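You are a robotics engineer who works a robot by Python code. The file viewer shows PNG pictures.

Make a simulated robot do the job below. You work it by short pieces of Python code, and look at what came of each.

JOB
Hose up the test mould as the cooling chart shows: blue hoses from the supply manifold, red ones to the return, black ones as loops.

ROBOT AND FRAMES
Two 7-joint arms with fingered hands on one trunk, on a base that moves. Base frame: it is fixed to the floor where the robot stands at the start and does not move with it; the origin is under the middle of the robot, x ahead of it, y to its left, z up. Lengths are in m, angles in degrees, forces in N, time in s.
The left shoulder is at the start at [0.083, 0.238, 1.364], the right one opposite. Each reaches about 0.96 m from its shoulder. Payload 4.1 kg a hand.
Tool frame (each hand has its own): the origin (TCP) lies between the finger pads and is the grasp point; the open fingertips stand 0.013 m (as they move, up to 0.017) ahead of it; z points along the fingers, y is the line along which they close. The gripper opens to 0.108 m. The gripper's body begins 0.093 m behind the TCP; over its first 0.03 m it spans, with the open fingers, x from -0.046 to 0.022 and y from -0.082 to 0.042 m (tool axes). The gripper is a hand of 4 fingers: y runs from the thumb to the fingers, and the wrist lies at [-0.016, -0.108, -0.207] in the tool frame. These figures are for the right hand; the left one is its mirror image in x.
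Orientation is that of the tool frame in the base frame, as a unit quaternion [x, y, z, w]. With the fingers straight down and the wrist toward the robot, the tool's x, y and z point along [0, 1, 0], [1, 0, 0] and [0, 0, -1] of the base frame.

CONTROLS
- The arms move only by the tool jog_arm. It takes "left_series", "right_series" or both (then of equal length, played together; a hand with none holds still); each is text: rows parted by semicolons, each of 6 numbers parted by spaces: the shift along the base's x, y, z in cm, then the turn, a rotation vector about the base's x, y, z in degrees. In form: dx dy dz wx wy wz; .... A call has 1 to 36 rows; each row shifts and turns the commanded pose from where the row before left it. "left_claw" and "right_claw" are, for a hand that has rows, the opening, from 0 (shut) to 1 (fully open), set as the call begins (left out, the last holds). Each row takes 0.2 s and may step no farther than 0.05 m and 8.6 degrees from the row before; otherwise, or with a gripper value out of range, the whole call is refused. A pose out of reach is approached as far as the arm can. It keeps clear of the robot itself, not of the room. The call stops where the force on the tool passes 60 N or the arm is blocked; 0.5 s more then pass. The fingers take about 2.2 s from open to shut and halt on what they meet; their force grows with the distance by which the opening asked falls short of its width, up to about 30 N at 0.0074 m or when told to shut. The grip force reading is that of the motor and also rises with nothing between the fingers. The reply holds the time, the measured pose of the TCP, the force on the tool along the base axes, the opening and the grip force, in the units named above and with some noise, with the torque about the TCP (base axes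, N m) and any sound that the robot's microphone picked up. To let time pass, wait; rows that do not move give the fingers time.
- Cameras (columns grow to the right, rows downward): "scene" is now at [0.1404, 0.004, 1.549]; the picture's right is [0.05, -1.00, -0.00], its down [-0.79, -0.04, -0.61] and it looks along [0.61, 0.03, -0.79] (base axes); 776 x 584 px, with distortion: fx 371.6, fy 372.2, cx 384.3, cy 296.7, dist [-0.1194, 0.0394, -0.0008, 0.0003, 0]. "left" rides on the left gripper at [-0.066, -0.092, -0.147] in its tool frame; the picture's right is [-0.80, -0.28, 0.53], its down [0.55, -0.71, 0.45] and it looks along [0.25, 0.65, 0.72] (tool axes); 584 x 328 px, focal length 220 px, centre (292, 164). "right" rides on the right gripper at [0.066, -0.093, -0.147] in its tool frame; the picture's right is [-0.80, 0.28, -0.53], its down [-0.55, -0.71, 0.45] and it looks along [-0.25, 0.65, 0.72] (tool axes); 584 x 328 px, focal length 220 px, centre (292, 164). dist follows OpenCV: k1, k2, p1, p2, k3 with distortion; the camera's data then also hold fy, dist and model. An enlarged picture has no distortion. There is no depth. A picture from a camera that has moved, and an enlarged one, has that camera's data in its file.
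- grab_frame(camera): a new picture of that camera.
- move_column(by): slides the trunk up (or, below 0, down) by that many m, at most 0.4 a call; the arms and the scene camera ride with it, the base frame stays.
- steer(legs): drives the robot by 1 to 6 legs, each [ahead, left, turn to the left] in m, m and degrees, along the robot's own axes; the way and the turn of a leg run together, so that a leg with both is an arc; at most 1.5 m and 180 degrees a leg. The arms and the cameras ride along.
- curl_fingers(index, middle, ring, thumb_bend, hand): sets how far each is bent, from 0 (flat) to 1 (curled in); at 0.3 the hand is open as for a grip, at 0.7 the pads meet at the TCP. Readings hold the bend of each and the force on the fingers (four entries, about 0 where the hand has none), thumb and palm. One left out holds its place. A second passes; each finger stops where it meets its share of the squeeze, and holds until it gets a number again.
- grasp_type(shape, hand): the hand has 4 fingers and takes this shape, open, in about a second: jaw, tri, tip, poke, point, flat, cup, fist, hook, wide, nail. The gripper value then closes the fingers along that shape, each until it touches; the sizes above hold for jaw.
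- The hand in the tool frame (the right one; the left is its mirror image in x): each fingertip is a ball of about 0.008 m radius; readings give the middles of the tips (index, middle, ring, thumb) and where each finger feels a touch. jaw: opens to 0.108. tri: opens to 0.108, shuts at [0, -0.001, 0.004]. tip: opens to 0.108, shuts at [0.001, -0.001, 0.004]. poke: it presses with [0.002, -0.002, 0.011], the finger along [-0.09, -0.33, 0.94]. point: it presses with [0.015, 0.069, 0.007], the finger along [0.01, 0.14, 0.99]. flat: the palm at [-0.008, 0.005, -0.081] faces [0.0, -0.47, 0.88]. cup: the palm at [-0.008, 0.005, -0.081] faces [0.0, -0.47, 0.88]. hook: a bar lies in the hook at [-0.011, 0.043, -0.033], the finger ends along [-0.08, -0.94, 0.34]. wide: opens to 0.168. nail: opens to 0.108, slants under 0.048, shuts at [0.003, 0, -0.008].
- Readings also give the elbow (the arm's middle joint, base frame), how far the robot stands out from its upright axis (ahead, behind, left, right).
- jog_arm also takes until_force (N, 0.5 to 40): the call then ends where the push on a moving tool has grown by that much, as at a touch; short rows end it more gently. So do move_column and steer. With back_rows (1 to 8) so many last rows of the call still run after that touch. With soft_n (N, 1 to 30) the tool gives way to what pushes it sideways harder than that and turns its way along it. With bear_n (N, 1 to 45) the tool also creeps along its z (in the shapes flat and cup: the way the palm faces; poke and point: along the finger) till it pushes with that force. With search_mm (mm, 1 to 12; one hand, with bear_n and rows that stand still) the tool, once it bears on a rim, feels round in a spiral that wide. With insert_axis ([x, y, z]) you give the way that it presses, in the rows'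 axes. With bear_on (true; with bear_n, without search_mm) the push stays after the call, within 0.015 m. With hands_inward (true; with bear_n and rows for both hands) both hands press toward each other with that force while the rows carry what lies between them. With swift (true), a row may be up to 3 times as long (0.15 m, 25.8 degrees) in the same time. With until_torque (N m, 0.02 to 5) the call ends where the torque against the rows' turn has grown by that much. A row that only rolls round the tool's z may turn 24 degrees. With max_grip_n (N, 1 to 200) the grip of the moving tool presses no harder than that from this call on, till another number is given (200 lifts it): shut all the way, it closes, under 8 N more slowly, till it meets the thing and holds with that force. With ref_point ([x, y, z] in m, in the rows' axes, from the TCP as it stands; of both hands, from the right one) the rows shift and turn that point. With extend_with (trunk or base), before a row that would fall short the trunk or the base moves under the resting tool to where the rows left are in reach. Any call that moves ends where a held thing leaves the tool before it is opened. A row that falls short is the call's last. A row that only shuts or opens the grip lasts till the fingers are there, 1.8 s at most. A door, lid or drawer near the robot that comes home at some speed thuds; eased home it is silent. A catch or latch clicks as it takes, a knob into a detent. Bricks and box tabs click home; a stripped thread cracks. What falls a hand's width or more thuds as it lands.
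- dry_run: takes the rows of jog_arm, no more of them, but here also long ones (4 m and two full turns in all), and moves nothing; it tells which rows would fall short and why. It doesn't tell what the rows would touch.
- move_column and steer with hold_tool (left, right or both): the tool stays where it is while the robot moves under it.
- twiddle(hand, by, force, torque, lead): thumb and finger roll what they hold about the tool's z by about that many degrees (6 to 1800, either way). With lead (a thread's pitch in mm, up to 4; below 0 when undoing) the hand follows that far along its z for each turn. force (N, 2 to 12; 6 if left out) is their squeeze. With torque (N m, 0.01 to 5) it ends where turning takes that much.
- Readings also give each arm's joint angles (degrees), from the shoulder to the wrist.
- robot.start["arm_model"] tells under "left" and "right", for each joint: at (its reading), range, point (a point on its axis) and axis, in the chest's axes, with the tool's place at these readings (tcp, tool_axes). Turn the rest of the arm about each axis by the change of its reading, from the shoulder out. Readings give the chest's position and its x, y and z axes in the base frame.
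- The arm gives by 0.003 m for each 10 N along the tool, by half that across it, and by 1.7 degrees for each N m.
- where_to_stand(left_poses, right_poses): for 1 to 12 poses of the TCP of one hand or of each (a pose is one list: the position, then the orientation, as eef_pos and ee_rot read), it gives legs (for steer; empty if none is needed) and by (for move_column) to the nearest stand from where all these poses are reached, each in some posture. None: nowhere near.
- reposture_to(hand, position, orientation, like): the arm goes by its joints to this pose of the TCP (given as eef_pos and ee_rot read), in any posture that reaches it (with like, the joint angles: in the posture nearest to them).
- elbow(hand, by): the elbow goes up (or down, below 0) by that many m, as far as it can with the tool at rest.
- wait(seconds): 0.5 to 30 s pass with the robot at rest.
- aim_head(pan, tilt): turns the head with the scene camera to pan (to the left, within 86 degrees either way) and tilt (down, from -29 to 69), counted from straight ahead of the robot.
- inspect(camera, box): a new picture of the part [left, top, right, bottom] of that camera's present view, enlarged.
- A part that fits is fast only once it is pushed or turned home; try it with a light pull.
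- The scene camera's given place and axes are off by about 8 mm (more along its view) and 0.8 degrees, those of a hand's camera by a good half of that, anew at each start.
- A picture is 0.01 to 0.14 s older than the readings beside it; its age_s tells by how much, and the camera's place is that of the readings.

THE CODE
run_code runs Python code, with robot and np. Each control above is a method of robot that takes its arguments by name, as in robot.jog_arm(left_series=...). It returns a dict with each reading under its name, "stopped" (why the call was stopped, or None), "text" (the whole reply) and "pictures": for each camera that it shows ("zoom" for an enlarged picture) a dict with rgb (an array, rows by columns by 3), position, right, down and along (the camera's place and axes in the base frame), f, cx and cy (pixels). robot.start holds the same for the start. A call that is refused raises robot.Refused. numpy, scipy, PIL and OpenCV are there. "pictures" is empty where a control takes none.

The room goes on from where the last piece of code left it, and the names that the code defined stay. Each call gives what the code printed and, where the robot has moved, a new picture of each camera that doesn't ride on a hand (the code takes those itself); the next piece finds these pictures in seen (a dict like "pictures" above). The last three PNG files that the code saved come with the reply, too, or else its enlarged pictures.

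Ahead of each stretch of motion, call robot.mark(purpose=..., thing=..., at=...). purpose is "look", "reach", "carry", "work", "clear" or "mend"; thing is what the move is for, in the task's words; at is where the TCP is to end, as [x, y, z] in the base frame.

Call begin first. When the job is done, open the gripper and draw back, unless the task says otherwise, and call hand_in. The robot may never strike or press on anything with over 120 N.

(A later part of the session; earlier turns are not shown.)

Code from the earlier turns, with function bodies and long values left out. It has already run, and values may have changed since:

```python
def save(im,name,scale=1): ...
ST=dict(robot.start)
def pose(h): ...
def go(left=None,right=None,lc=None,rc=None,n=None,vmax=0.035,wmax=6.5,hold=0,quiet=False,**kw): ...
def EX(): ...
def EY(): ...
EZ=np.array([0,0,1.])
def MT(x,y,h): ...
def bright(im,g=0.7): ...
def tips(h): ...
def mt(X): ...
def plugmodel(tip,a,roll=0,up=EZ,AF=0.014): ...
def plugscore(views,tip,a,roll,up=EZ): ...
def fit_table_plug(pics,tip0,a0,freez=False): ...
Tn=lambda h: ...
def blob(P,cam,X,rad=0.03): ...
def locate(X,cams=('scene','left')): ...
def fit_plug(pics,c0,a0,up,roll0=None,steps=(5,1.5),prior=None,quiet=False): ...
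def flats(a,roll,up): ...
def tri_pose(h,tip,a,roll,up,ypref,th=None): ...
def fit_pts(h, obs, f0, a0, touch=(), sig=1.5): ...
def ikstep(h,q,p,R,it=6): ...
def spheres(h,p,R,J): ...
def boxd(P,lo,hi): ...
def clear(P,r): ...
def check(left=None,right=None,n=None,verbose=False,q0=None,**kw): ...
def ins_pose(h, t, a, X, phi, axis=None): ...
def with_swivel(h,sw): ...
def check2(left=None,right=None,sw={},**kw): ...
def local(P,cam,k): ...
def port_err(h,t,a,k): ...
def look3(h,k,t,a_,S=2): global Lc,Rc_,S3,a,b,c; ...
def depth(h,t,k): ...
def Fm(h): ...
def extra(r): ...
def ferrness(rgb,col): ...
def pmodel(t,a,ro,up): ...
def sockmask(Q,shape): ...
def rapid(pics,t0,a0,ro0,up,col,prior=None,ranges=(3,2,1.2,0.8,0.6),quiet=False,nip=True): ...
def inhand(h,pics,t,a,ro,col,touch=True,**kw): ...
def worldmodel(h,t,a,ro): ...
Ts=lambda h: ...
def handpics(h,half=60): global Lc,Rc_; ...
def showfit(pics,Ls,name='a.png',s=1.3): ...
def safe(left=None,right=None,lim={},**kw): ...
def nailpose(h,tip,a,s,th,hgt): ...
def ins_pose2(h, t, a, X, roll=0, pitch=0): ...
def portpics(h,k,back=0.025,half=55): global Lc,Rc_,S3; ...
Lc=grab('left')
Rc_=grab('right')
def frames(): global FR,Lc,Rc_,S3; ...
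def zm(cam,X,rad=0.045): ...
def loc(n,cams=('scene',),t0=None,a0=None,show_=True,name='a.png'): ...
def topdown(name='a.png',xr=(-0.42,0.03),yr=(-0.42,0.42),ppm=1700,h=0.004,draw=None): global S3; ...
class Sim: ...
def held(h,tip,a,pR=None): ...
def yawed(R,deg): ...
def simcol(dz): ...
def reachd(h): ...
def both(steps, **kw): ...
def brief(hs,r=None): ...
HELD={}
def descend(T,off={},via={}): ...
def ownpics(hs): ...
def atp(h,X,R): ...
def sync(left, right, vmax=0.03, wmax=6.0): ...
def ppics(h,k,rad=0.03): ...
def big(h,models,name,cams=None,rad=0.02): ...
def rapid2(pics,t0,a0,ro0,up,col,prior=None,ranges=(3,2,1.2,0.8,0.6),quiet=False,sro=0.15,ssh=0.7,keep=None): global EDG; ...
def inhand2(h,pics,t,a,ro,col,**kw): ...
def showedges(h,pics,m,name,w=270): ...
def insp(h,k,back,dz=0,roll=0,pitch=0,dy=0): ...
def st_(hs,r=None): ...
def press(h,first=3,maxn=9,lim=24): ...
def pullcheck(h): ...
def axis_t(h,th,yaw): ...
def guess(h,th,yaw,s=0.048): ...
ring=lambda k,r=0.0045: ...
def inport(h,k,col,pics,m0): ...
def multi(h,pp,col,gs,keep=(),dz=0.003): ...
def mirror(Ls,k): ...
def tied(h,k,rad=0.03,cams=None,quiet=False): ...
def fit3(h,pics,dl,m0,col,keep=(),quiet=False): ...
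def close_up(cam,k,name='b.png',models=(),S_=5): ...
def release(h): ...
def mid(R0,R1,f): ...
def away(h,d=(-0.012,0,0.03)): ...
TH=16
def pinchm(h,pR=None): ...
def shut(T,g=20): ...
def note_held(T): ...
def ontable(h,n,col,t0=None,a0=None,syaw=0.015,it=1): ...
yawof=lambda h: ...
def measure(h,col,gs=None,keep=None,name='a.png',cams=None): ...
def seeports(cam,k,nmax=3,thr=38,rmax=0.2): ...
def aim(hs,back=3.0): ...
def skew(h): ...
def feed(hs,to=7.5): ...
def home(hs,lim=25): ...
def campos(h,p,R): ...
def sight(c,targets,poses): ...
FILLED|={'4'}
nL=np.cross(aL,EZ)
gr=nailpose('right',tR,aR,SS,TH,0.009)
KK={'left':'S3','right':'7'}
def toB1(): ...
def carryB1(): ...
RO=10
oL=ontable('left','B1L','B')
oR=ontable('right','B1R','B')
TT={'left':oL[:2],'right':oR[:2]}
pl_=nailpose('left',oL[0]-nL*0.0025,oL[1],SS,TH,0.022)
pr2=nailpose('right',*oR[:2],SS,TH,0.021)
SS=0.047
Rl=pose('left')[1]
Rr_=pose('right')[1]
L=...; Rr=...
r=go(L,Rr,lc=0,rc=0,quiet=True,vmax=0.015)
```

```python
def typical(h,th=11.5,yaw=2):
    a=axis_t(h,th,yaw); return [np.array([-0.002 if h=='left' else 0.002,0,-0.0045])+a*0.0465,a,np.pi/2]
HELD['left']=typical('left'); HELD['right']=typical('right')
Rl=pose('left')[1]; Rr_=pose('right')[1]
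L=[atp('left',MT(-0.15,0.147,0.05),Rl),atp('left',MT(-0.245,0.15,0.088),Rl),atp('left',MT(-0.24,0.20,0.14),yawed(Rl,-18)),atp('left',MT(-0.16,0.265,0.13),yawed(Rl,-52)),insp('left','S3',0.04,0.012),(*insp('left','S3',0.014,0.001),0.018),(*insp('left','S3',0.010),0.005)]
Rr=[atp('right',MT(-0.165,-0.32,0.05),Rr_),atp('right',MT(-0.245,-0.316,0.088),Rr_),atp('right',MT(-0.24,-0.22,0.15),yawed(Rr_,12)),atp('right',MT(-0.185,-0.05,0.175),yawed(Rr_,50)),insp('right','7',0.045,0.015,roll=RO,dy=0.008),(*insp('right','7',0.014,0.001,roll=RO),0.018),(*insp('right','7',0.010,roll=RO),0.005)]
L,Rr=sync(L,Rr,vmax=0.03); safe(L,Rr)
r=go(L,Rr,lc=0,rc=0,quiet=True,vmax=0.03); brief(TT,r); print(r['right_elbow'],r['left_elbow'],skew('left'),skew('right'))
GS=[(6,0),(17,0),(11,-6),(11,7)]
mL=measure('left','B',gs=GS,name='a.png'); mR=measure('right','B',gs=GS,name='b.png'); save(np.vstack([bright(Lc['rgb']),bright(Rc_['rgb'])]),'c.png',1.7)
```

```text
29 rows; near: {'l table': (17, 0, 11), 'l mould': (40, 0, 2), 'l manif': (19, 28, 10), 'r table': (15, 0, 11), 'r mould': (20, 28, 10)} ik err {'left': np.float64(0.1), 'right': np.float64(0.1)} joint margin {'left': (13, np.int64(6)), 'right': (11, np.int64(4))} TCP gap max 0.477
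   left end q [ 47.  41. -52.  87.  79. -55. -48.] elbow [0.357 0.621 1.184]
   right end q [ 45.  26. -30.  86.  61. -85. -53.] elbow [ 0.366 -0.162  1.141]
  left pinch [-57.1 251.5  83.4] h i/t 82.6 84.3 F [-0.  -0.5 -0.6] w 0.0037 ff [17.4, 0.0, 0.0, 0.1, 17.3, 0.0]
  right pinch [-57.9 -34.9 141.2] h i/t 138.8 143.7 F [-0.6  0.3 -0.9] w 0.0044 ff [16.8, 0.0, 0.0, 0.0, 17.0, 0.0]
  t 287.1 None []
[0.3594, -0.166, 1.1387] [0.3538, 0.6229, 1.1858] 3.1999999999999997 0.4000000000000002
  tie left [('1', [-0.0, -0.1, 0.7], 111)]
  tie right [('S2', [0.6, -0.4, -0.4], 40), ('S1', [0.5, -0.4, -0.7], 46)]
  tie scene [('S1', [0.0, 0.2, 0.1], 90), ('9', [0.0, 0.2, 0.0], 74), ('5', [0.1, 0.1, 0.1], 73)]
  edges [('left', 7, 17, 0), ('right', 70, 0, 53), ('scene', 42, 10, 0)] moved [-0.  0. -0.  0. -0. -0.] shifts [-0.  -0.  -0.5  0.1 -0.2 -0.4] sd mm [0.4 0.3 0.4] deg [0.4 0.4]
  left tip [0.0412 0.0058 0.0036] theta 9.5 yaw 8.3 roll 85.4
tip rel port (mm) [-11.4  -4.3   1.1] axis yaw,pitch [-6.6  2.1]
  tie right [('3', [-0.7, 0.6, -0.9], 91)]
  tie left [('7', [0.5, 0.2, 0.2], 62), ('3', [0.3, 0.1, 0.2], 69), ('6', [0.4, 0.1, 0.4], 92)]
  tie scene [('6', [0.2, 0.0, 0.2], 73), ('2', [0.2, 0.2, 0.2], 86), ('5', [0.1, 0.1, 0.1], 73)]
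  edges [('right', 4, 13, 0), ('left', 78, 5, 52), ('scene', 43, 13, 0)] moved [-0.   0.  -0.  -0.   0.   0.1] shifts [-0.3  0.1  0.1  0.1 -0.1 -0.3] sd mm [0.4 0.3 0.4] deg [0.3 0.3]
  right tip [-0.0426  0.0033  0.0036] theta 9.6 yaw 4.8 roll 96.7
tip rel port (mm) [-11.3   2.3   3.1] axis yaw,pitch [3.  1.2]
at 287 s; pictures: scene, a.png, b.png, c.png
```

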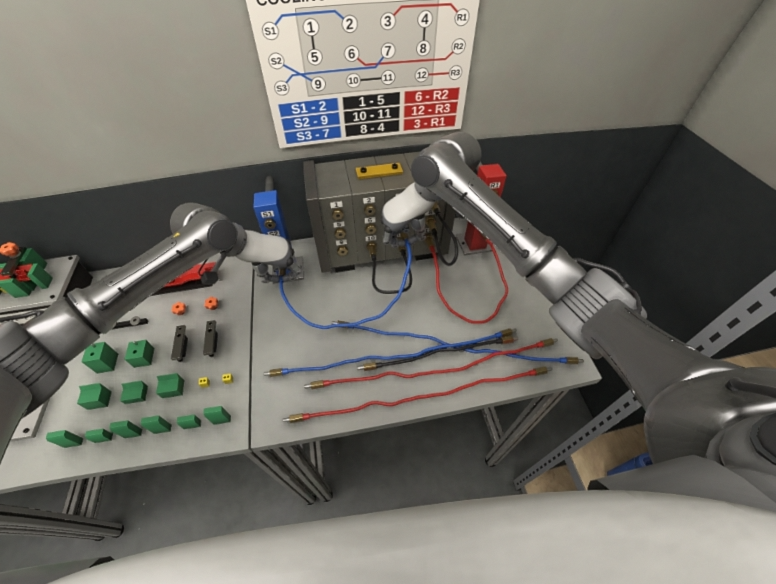

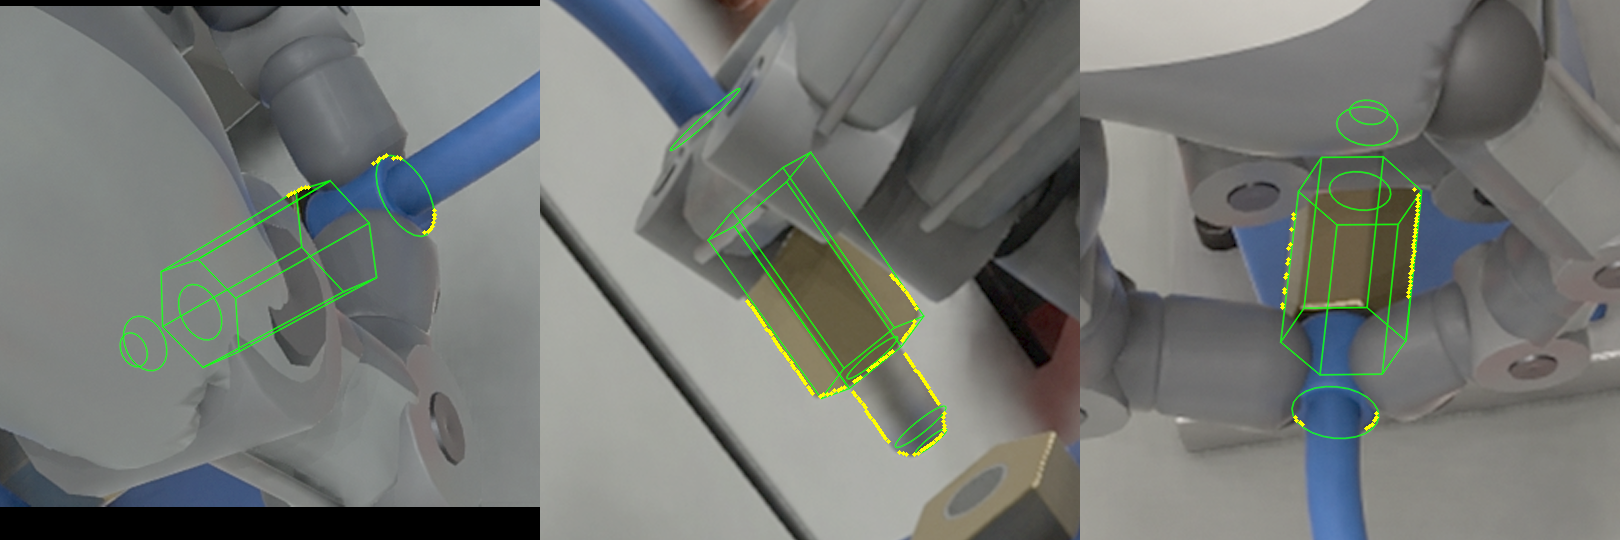

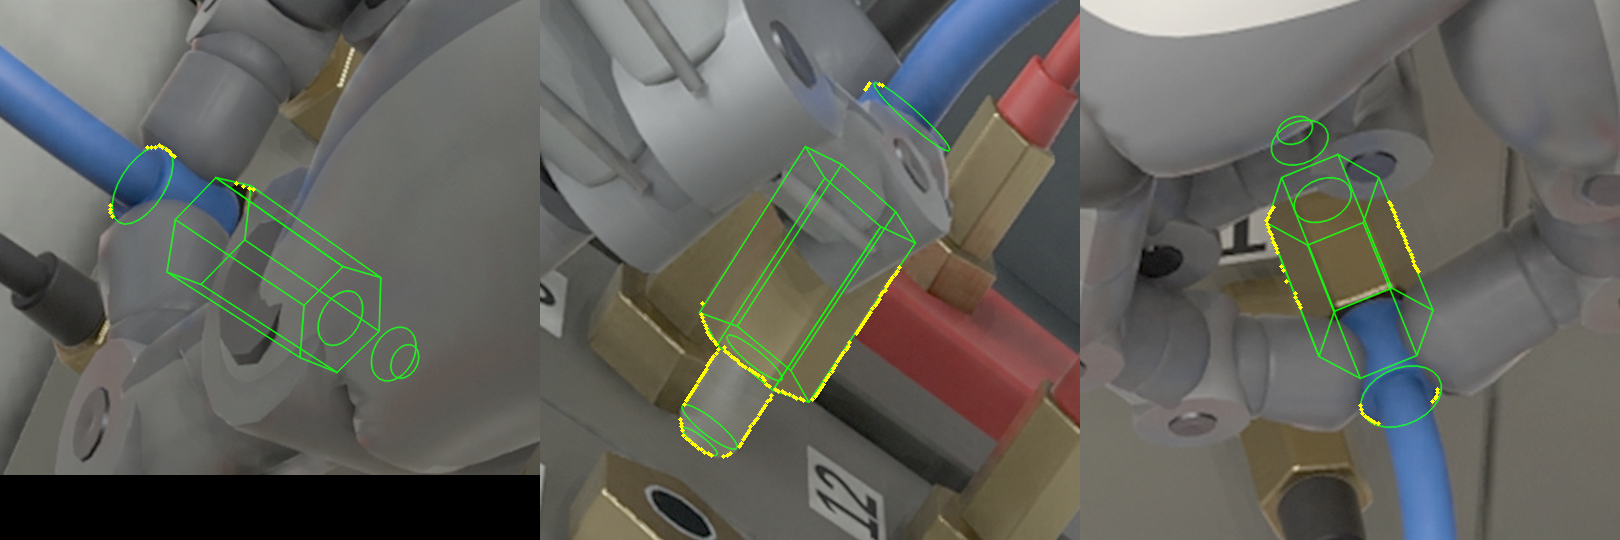

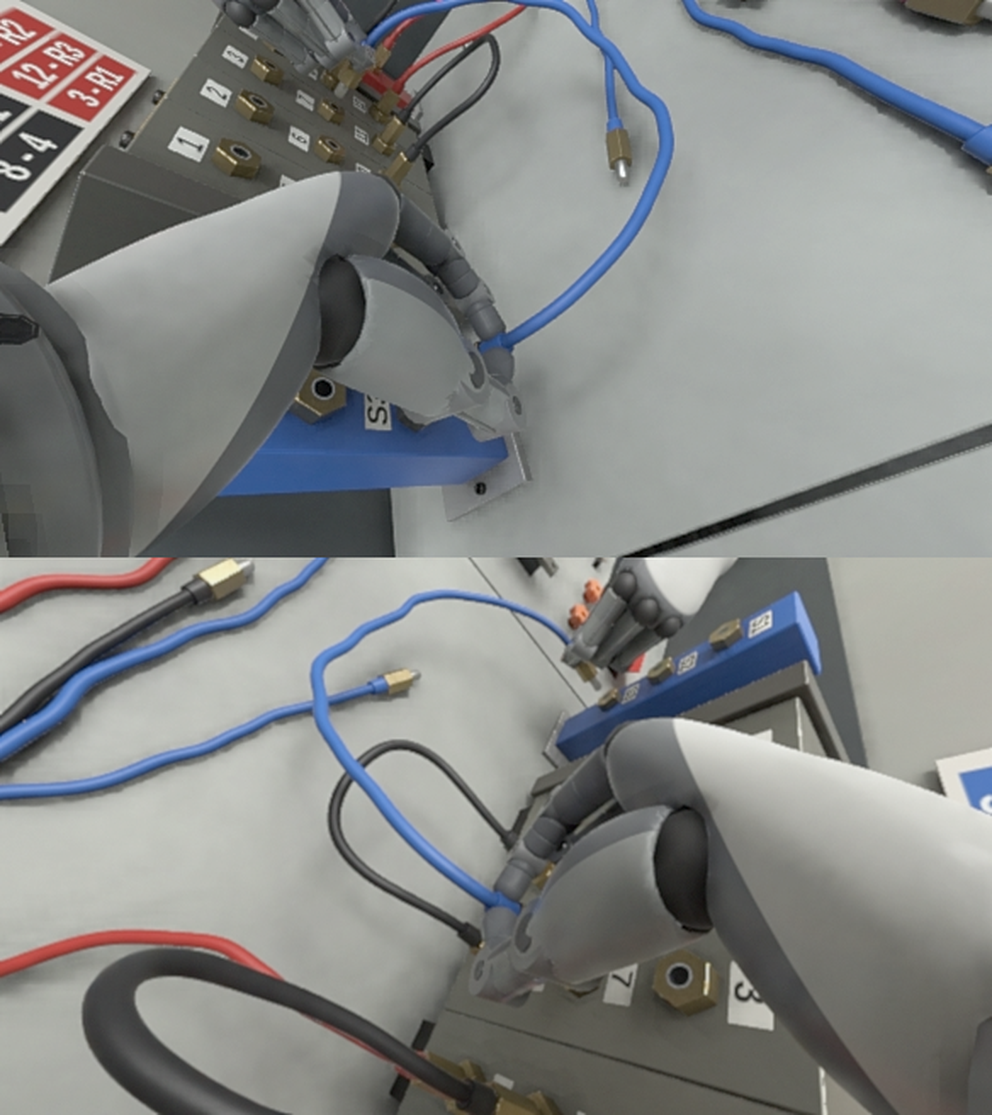

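```python
HELD['left']=mL; HELD['right']=mR; ROLL={'left':0,'right':RO}
robot.mark(purpose='work',thing='blue hose plugs into S3 and port 7',at=[float(v) for v in insp('right','7',-0.014)[0]])
def square(hs,back=0.0045,g=None,pitch=1.5):
    W={h:[(*insp(h,KK[h],back+0.002,roll=ROLL[h],pitch=pitch),0.004),(*insp(h,KK[h],back,roll=ROLL[h],pitch=pitch),0.0015)] for h in hs}
    r=go(W.get('left'),W.get('right'),**{h[0]+'c':0 for h in hs},**({'max_grip_n':g} if g else {}),quiet=True,wmax=2.5); st_(hs,r); print('  skew',[round(float(skew(h)),1) for h in hs])
square(TT,g=14)
mL=measure('left','B',gs=[(9,3)],name='a.png'); mR=measure('right','B',name='b.png')
```

```text
left tip [-5.4  0.2 -0.8] F [-0.4  0.   0.1] T [0.03, 0.02, 0.03] w 0.0032 ff [6.9, 0.1, 0.1, 0.0, 7.0, 0.0]
  right tip [-4.8  1.   0.2] F [ 0.5  0.2 -0.8] T [-0.01, 0.0, -0.02] w 0.0029 ff [11.4, 0.0, 0.1, 0.0, 12.8, 0.0]
  t 288.8  []
  skew [0.7, 3.7]
  tie left [('1', [-0.6, -0.4, 0.4], 107)]
  tie right [('S1', [0.0, 0.1, 0.2], 50)]
  tie scene [('S1', [0.1, 0.2, 0.1], 92), ('9', [0.1, 0.2, 0.1], 74), ('5', [0.1, 0.1, 0.1], 74)]
  edges [('left', 3, 18, 0), ('right', 47, 10, 47), ('scene', 43, 20, 0)] moved [ 0.   0.  -0.  -0.1  0.1  0. ] shifts [-0.5 -0.  -0.7  0.1 -0.3 -0.1] sd mm [0.4 0.3 0.4] deg [0.3 0.3]
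  left tip [0.0435 0.0024 0.0034] theta 9.2 yaw 3.2 roll 85.4
tip rel port (mm) [-3.6  4.  -0.1] axis yaw,pitch [4.9 1.9]
  tie right []
  tie left [('7', [-0.2, -0.1, 0.2], 46), ('3', [-0.3, -0.1, 0.3], 59), ('6', [-0.4, -0.2, 0.2], 96)]
  tie scene [('6', [0.2, 0.0, 0.2], 73), ('2', [0.2, 0.2, 0.2], 86), ('5', [0.1, 0.1, 0.1], 74)]
  edges [('right', 12, 13, 0), ('left', 81, 1, 56), ('scene', 54, 7, 0)] moved [ 0.6 -0.1 -1.7  5.8 -0.5  0.3] shifts [ 0.6  0.6  0.3 -0.2 -0.1  0.5] sd mm [0.4 0.3 0.4] deg [0.4 0.3]
  right tip [-0.0416  0.0102  0.0059] theta 10.5 yaw 14.6 roll 98.7
tip rel port (mm) [-4.7  7.4 -3.4] axis yaw,pitch [ 9.9 -0.9]
at 289 s; pictures: scene, a.png, b.png
```

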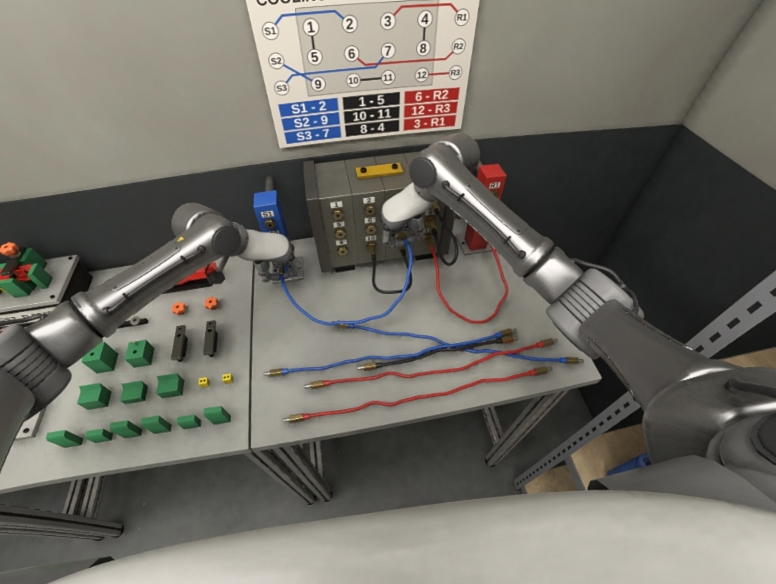

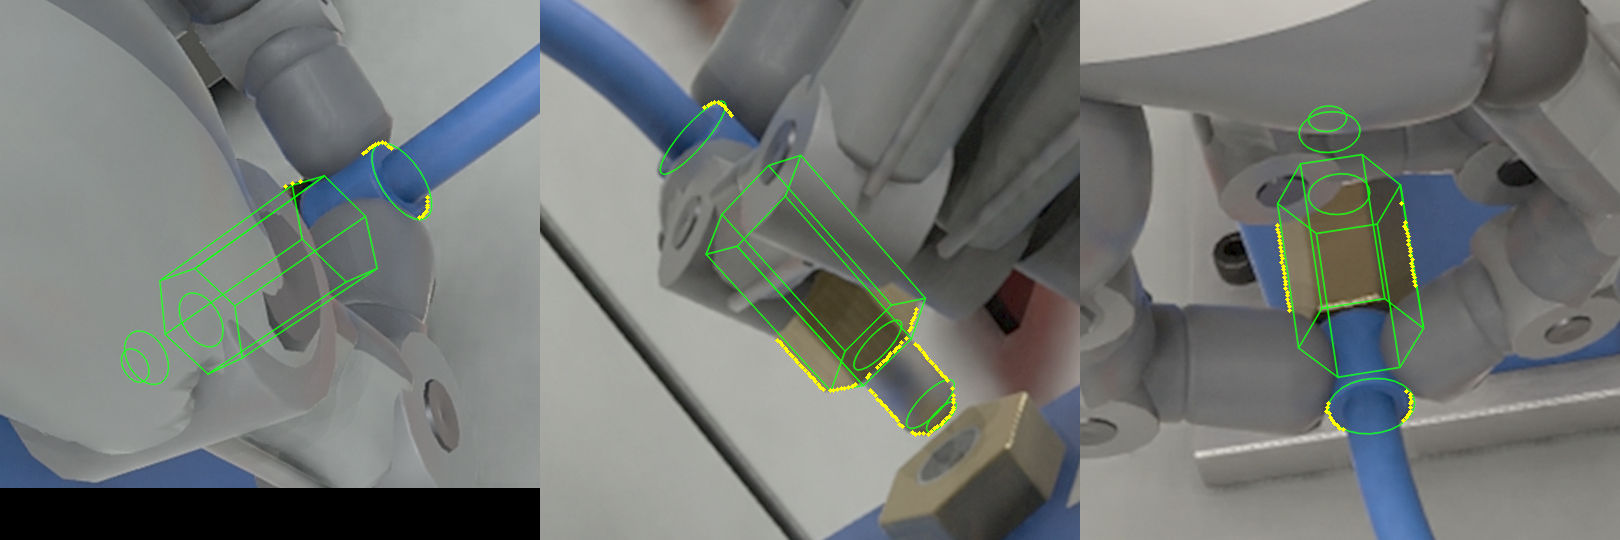

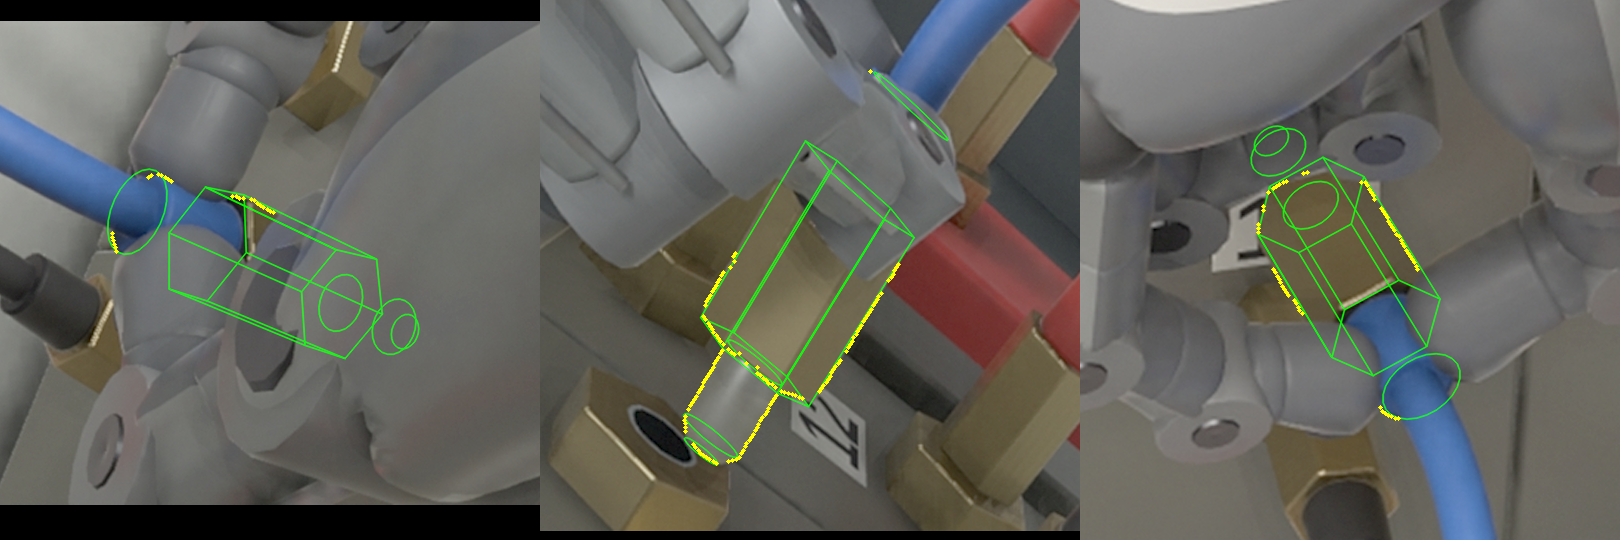

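```python
HELD['left']=mL
square(TT,g=10,back=0.004)
mL=measure('left','B',name='a.png'); mR=measure('right','B',gs=[(10,9),(10,14)],name='b.png'); print(ST['left_finger forces'],ST['right_finger forces'])
```

```text
left tip [-4.1 -2.1  0.5] F [-0.4  0.2 -0.7] T [-0.01, 0.0, -0.02] w 0.0024 ff [7.7, 0.0, 0.0, 0.0, 7.7, 0.1]
  right tip [-2.2 -0.4 -1.7] F [ 0.3 -0.  -0.4] T [-0.02, 0.0, -0.01] w 0.0018 ff [10.2, 0.1, 0.1, 0.0, 10.0, 0.1]
  t 290.5  []
  skew [0.9, 1.6]
  tie left [('1', [0.5, 0.3, 0.0], 114)]
  tie right [('S1', [0.1, -0.2, -0.9], 51)]
  tie scene [('S1', [0.0, 0.2, 0.1], 87), ('9', [0.0, 0.1, 0.0], 74), ('5', [0.1, 0.1, 0.1], 72)]
  edges [('left', 5, 17, 0), ('right', 70, 9, 47), ('scene', 55, 18, 0)] moved [ 0.1  1.  -0.7  1.  -0.1 -0.3] shifts [-0.1  0.2 -0.5  0.1 -0.2 -0.3] sd mm [0.4 0.3 0.4] deg [0.3 0.3]
  left tip [0.0436 0.0026 0.0039] theta 9.0 yaw 5.0 roll 83.5
tip rel port (mm) [-4.  -2.3  0. ] axis yaw,pitch [-1.9  1.8]
  tie right []
  tie left [('3', [1.1, 0.4, -0.3], 52), ('6', [1.0, 0.5, -0.1], 95), ('2', [0.8, 0.4, -0.1], 97)]
  tie scene [('6', [0.2, -0.0, 0.2], 73), ('2', [0.2, 0.2, 0.1], 86), ('5', [0.1, 0.1, 0.1], 72)]
  edges [('right', 5, 16, 0), ('left', 83, 12, 42), ('scene', 42, 15, 0)] moved [ 0. -0.  0.  0. -0. -0.] shifts [ 0.4  0.7  0.6 -0.4 -0.4  0. ] sd mm [0.4 0.3 0.4] deg [0.3 0.3]
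  right tip [-0.0432  0.002   0.0033] theta 9.0 yaw 4.8 roll 95.7
tip rel port (mm) [-1.7 -1.6 -1.1] axis yaw,pitch [-0.   2.2]
[7.7, 0.0, 0.0, 0.0, 7.7, 0.1] [10.2, 0.1, 0.1, 0.0, 10.0, 0.1]
at 290 s; pictures: scene, a.png, b.png
```

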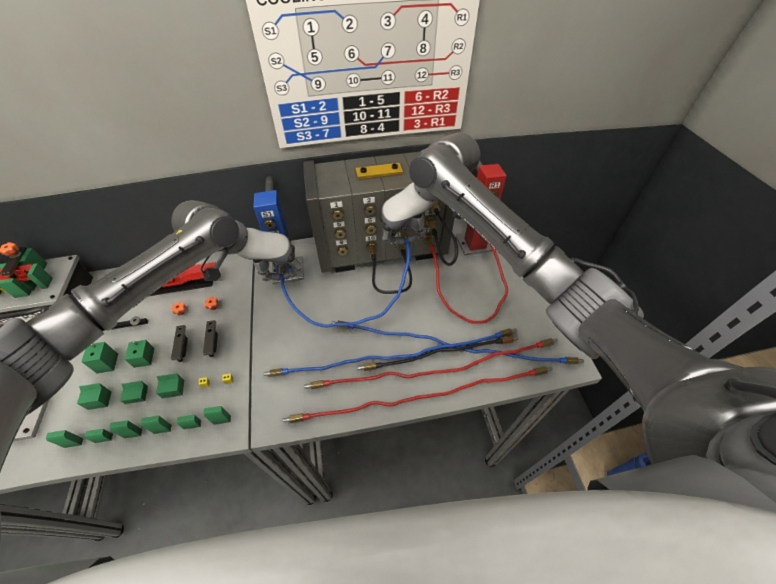

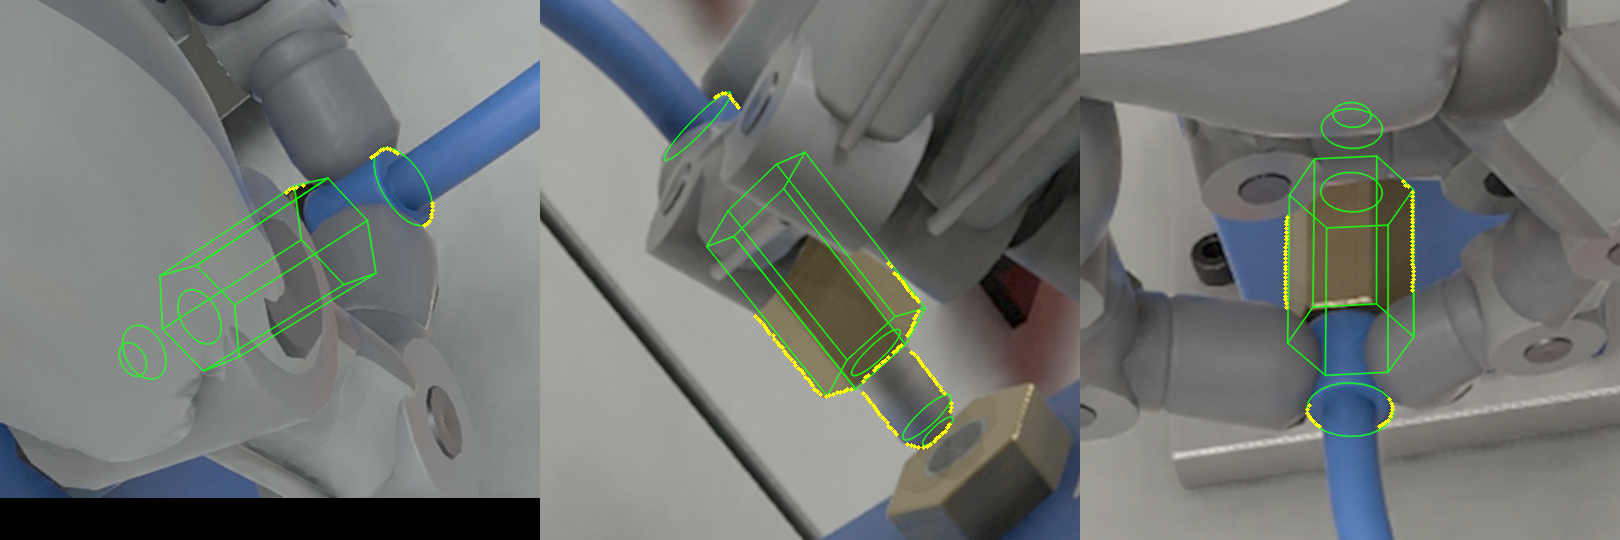

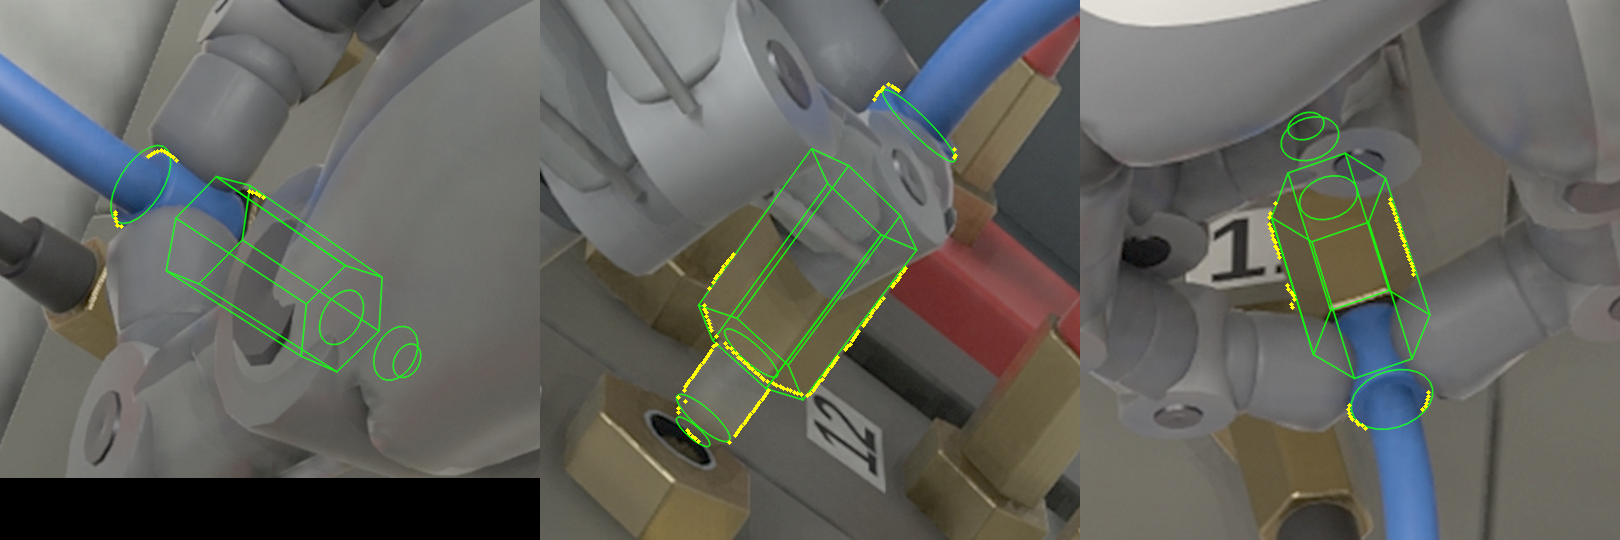

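```python
HELD['left']=mL; mR[0]=mR[0]+pose('right')[1].inv().apply(EY()*0.0004+EZ*0.0003); HELD['right']=mR
ok=feed(['left','right']); print(ok)
mL=measure('left','B',name='a.png',keep=()); mR=measure('right','B',name='b.png',keep=())
```

```text
left tip [6.2 0.4 0.4] F [-2.5  0.7 -0.8] T [-0.01, -0.02, 0.01] w 0.0009 ff [10.2, 0.1, 0.1, 0.1, 10.4, 0.0]
  right tip [ 3.6 -0.4  0.8] F [-0.8 -0.6 -0.8] T [0.01, -0.03, 0.02] w 0.0018 ff [10.9, 0.1, 0.0, 0.0, 10.4, 0.0]
  t 292.3 stopped in row 5 (left hand): the force  []
  skew [np.float64(0.9), np.float64(1.6)]
{'left': np.True_, 'right': np.False_}
  tie left [('1', [0.3, 0.1, 0.6], 115)]
  tie right [('S1', [-1.6, 0.4, -1.2], 44), ('9', [-2.3, 0.9, -0.8], 60)]
  tie scene [('S1', [0.0, 0.1, 0.1], 92), ('9', [0.1, 0.1, 0.1], 74), ('5', [0.1, 0.1, 0.1], 71)]
  edges [('left', 4, 17, 0), ('right', 67, 10, 0), ('scene', 54, 1, 0)] moved [-0.8 -0.3 -0.4  0.   0.3  0.1] shifts [-0.1  0.3 -0.5 -0.2  0.1 -0.2] sd mm [0.4 0.3 0.4] deg [0.5 0.5]
  left tip [0.0426 0.0028 0.0045] theta 9.5 yaw 5.0 roll 84.0
tip rel port (mm) [ 5.4  0.2 -0.4] axis yaw,pitch [-1.9  1.3]
  tie right [('9', [-2.3, 0.9, -0.8], 59)]
  tie left [('6', [0.8, 0.2, 0.7], 90), ('2', [0.6, 0.2, 0.6], 94), ('1', [0.3, 0.1, 0.6], 112)]
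  tie scene [('6', [0.2, 0.0, 0.2], 73), ('2', [0.2, 0.2, 0.2], 85), ('5', [0.1, 0.1, 0.1], 72)]
  edges [('right', 3, 15, 0), ('left', 98, 13, 0), ('scene', 43, 16, 0)] moved [ 0.7  0.2 -0.1  0.3 -0.4  0.1] shifts [ 0.1  0.5  0.4 -0.2 -0.3 -0. ] sd mm [0.4 0.3 0.3] deg [0.3 0.3]
  right tip [-0.0438  0.003   0.0037] theta 9.8 yaw 5.3 roll 96.2
tip rel port (mm) [4.3 0.  0.1] axis yaw,pitch [0.4 1.5]
at 292 s; pictures: scene, a.png, b.png
```

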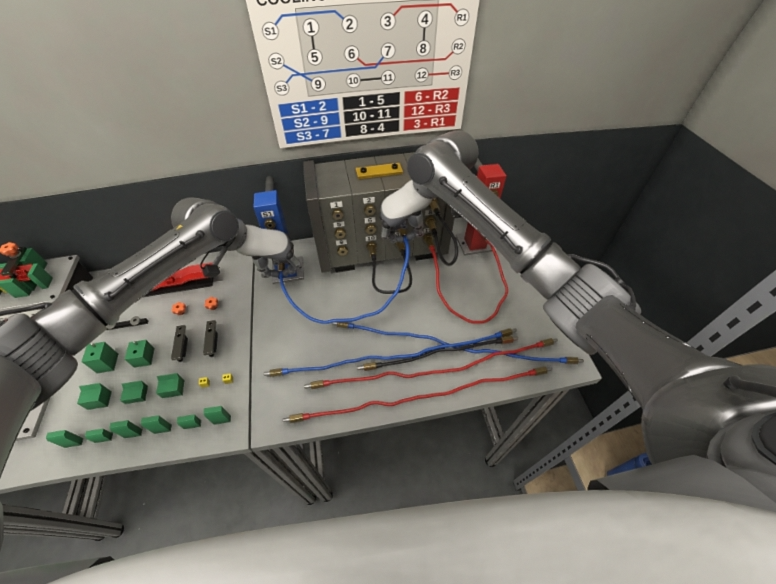

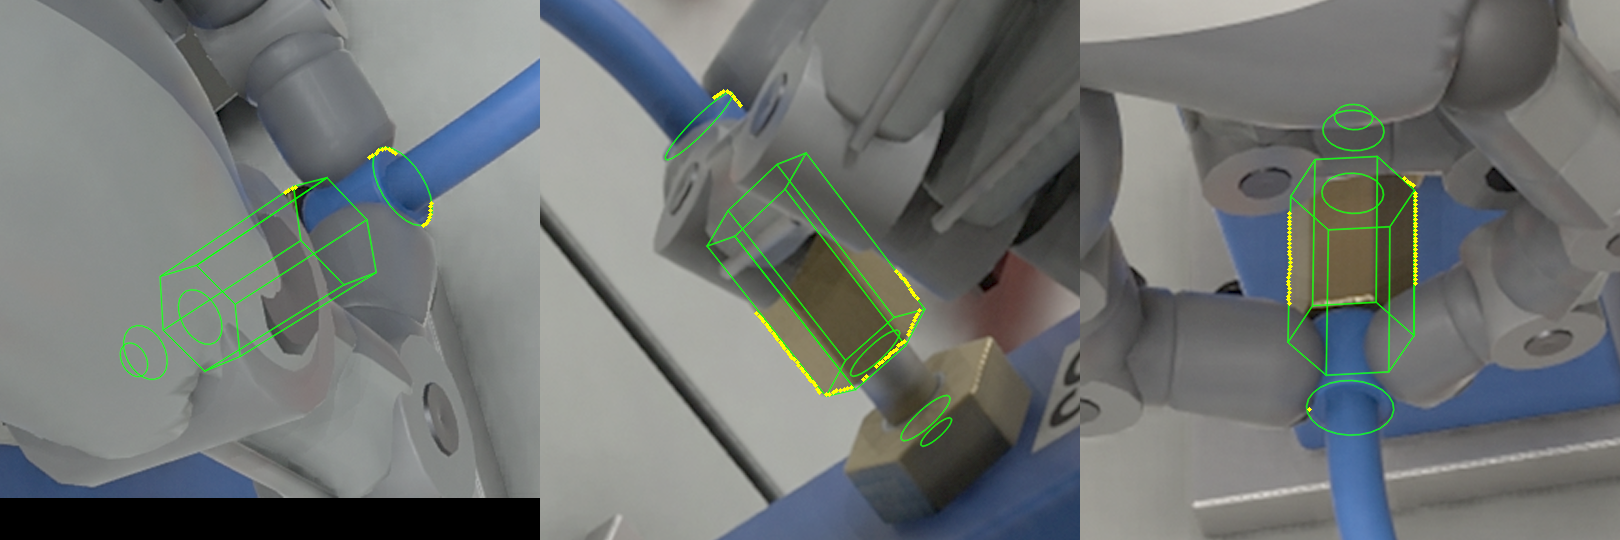

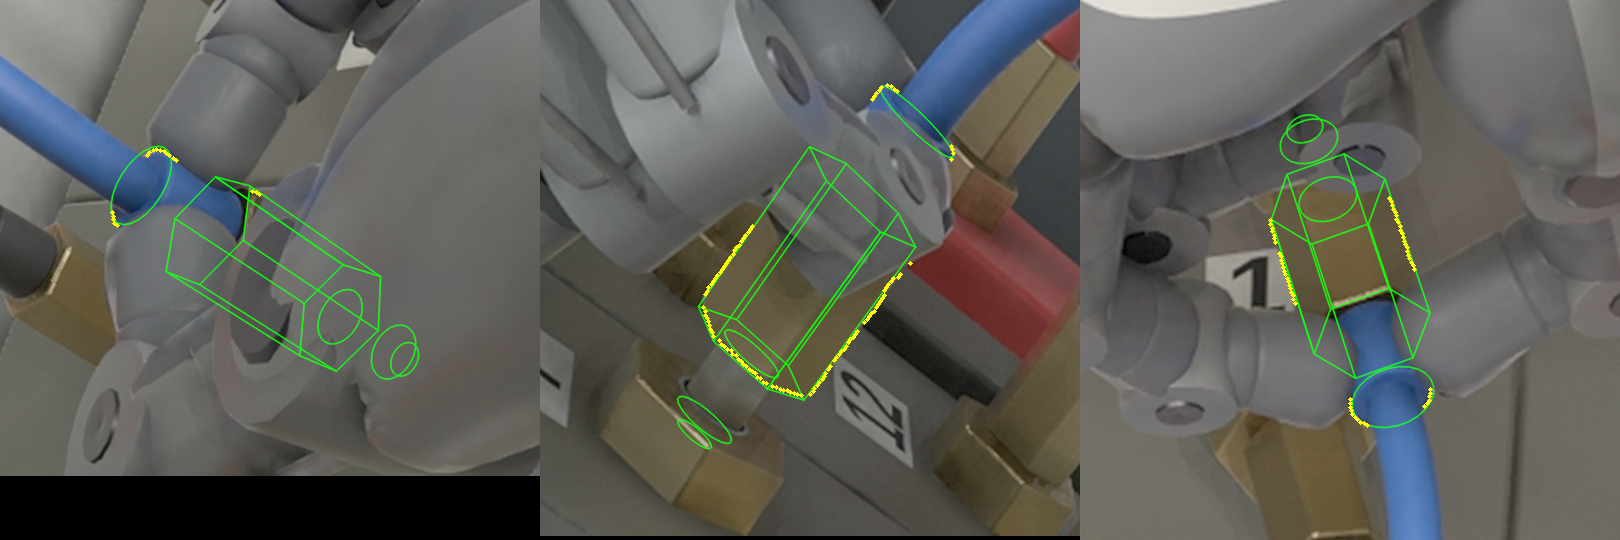

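```python
HELD['left']=mL; HELD['right']=mR
dp=lambda h:depth(h,HELD[h][0],KK[h])[0]
def home(hs,lim=24):
    hs=list(hs)
    S={h:[(max(8.5-dp(h),0.5)*f,0,0) for f in (0.6,0.4)] for h in hs}
    r=both(S,**{h+'_claw':0 for h in hs}); n=0
    r=both({h:[(1,0,0),(2,0,0),(2,0,0)] for h in hs},**{h+'_claw':0 for h in hs},max_grip_n=40); st_(hs,r); n+=r['text'].count('snap')
    for i in range(8):
        todo=sorted(hs,key=dp)[:len(hs)-n]; todo=[h for h in todo if -Fm(h)[0]<lim]
        if not todo: break
        r=both({h:[(2.5,0,0)] for h in todo},**{h+'_claw':0 for h in todo}); st_(hs,r); n+=r['text'].count('snap')
    return n
def pullcheck(hs):
    hs=[hs] if isinstance(hs,str) else list(hs)
    r=both({h:[(-min(-Fm(h)[0]/2.2+2.2,13)/3,0,0)]*3 for h in hs},**{h+'_claw':0 for h in hs}); st_(hs,r)
    for i in range(4):
        todo=[h for h in hs if Fm(h)[0]<4 and dp(h)>9]
        if not todo: break
        r=both({h:[(-1.8,0,0)] for h in todo},**{h+'_claw':0 for h in todo}); st_(hs,r)
    return {h:bool(Fm(h)[0]>=4 and dp(h)>12) for h in hs}
n=home(['left','right']); print('snaps',n)
if n>=2 or (n==1 and min(dp('left'),dp('right'))>14): print(pullcheck(['left','right']))
frames(); close_up('right','S3','a.png'); close_up('left','7','b.png')
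```

```text
left tip [10.2 -0.6 -0.5] F [-12.    1.1  -1.7] T [-0.02, 0.01, 0.07] w 0.0008 ff [28.1, 0.1, 0.0, 0.0, 32.5, 0.1]
  right tip [10.9 -1.1 -0.2] F [-10.8   0.3  -1.4] T [-0.02, -0.01, -0.01] w 0.0017 ff [31.2, 0.0, 0.1, 0.0, 32.9, 0.0]
  t 294.3  []
  left tip [ 9.6 -0.4 -0.8] F [-13.5   2.   -1.8] T [-0.03, -0.03, 0.04] w 0.0008 ff [28.2, 0.1, 0.0, 0.0, 35.5, 0.0]
  right tip [11.9 -1.3 -0.5] F [-16.   -0.5  -1.2] T [0.02, 0.04, -0.04] w 0.0022 ff [32.1, 0.1, 0.0, 0.1, 36.3, 0.1]
  t 295.0  []
  left tip [14.1 -0.9 -1. ] F [-14.5   1.   -0.7] T [0.02, 0.01, 0.03] w 0.001 ff [28.0, 0.0, 0.8, 0.0, 33.8, 0.0]
  right tip [15.5 -0.2 -0.9] F [-11.1   0.2  -1.8] T [-0.01, -0.02, 0.0] w 0.0022 ff [31.4, 0.1, 0.0, 0.0, 35.0, 0.0]
  t 295.7  ['heard: snap, snap']
snaps 2
  left tip [13.8 -0.8 -0.5] F [ 4.1  0.3 -0.5] T [-0.02, 0.04, 0.03] w 0.0006 ff [27.0, 0.1, 0.2, 0.0, 26.9, 0.1]
  right tip [15.4 -0.1 -0.7] F [ 2.7 -0.  -1.4] T [0.01, 0.05, 0.0] w 0.002 ff [29.3, 0.0, 0.0, 0.0, 29.1, 0.0]
  t 296.8  []
  left tip [13.8 -0.9 -0.6] F [4.8 0.9 0. ] T [-0.02, 0.04, -0.01] w 0.0006 ff [27.2, 0.0, 0.3, 0.1, 26.9, 0.0]
  right tip [13.9 -1.2 -0.4] F [10.  -0.2 -0.5] T [0.01, 0.09, 0.0] w 0.002 ff [29.0, 0.1, 0.0, 0.0, 28.9, 0.1]
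  t 297.5  []
{'left': True, 'right': True}
at 297 s; pictures: scene, a.png, b.png
```

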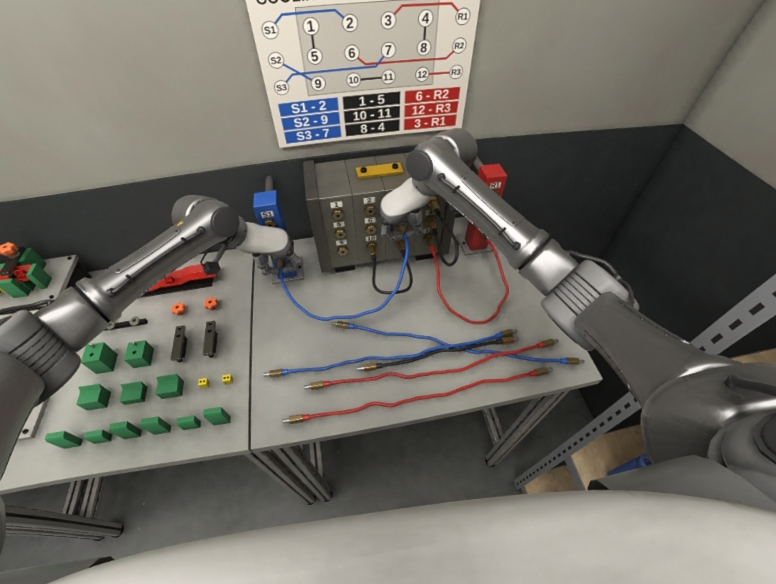

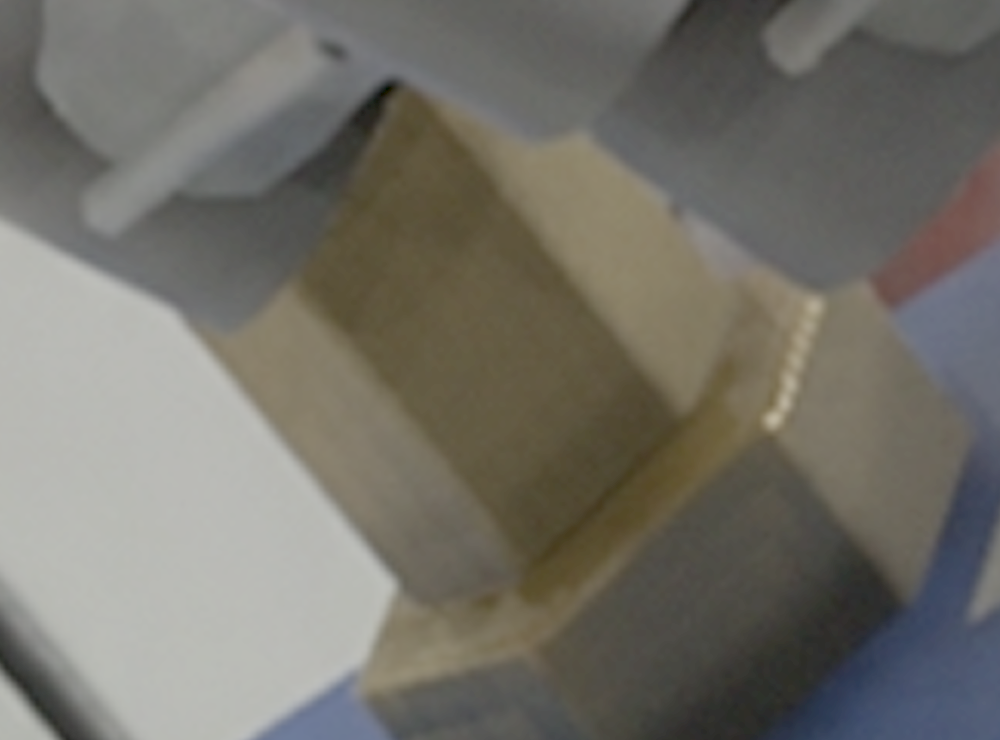

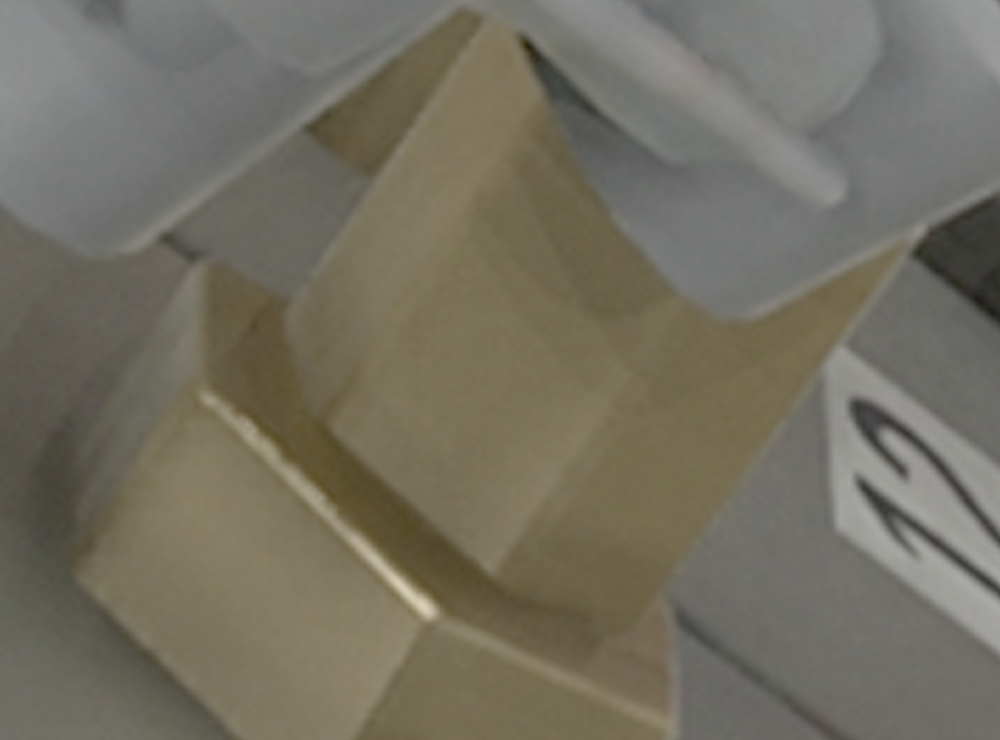

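```python
def release(hs):
    hs=[hs] if isinstance(hs,str) else list(hs)
    robot.mark(purpose='clear',thing='plug in '+' and '.join(KK[h] for h in hs),at=[float(v) for v in away(hs[0])[0]])
    r=both({h:[(min(Fm(h)[0]/3.5,2.5),0,0),(0,0,0),(0,0,0)] for h in hs},**{h+'_claw':0.2 for h in hs}); st_(hs,r)
    for h in hs: FILLED.add(KK[h])
release(['left','right']); topdown('a.png')
frames()
for n in ['RbL','RbR','RcL','RcR','B3L','K3L','B2R']: loc(n,show_=False)
save(bright(zm('scene',MT(-0.25,-0.2,0.007),0.06)['rgb']),'b.png',1.4)
```

```text
left tip [11.5  1.   1. ] F [-0.6 -0.7  0.3] T [0.02, 0.02, 0.01] w 0.0223 ff [0.1, 0.0, 0.0, 0.0, 0.1, 0.0]
  right tip [14.1  0.7  1.6] F [-0.  -0.4 -0.7] T [0.02, 0.02, -0.01] w 0.023 ff [0.0, 0.1, 0.1, 0.0, 0.0, 0.0]
  t 298.6  []
plug centre [-0.2903  0.2002  0.007 ] yaw 89.9 score 428
plug centre [-0.2916 -0.3038  0.007 ] yaw -86.7 score 447
plug centre [-0.3531  0.2465  0.007 ] yaw 90.3 score 473
plug centre [-0.3527 -0.2591  0.007 ] yaw -90.5 score 477
plug centre [-0.2472  0.283   0.007 ] yaw 87.5 score 423
plug centre [-0.2699  0.0883  0.007 ] yaw 88.0 score 399
plug centre [-0.3444 -0.3377  0.007 ] yaw -103.8 score 503
at 299 s; pictures: scene, a.png, b.png
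```

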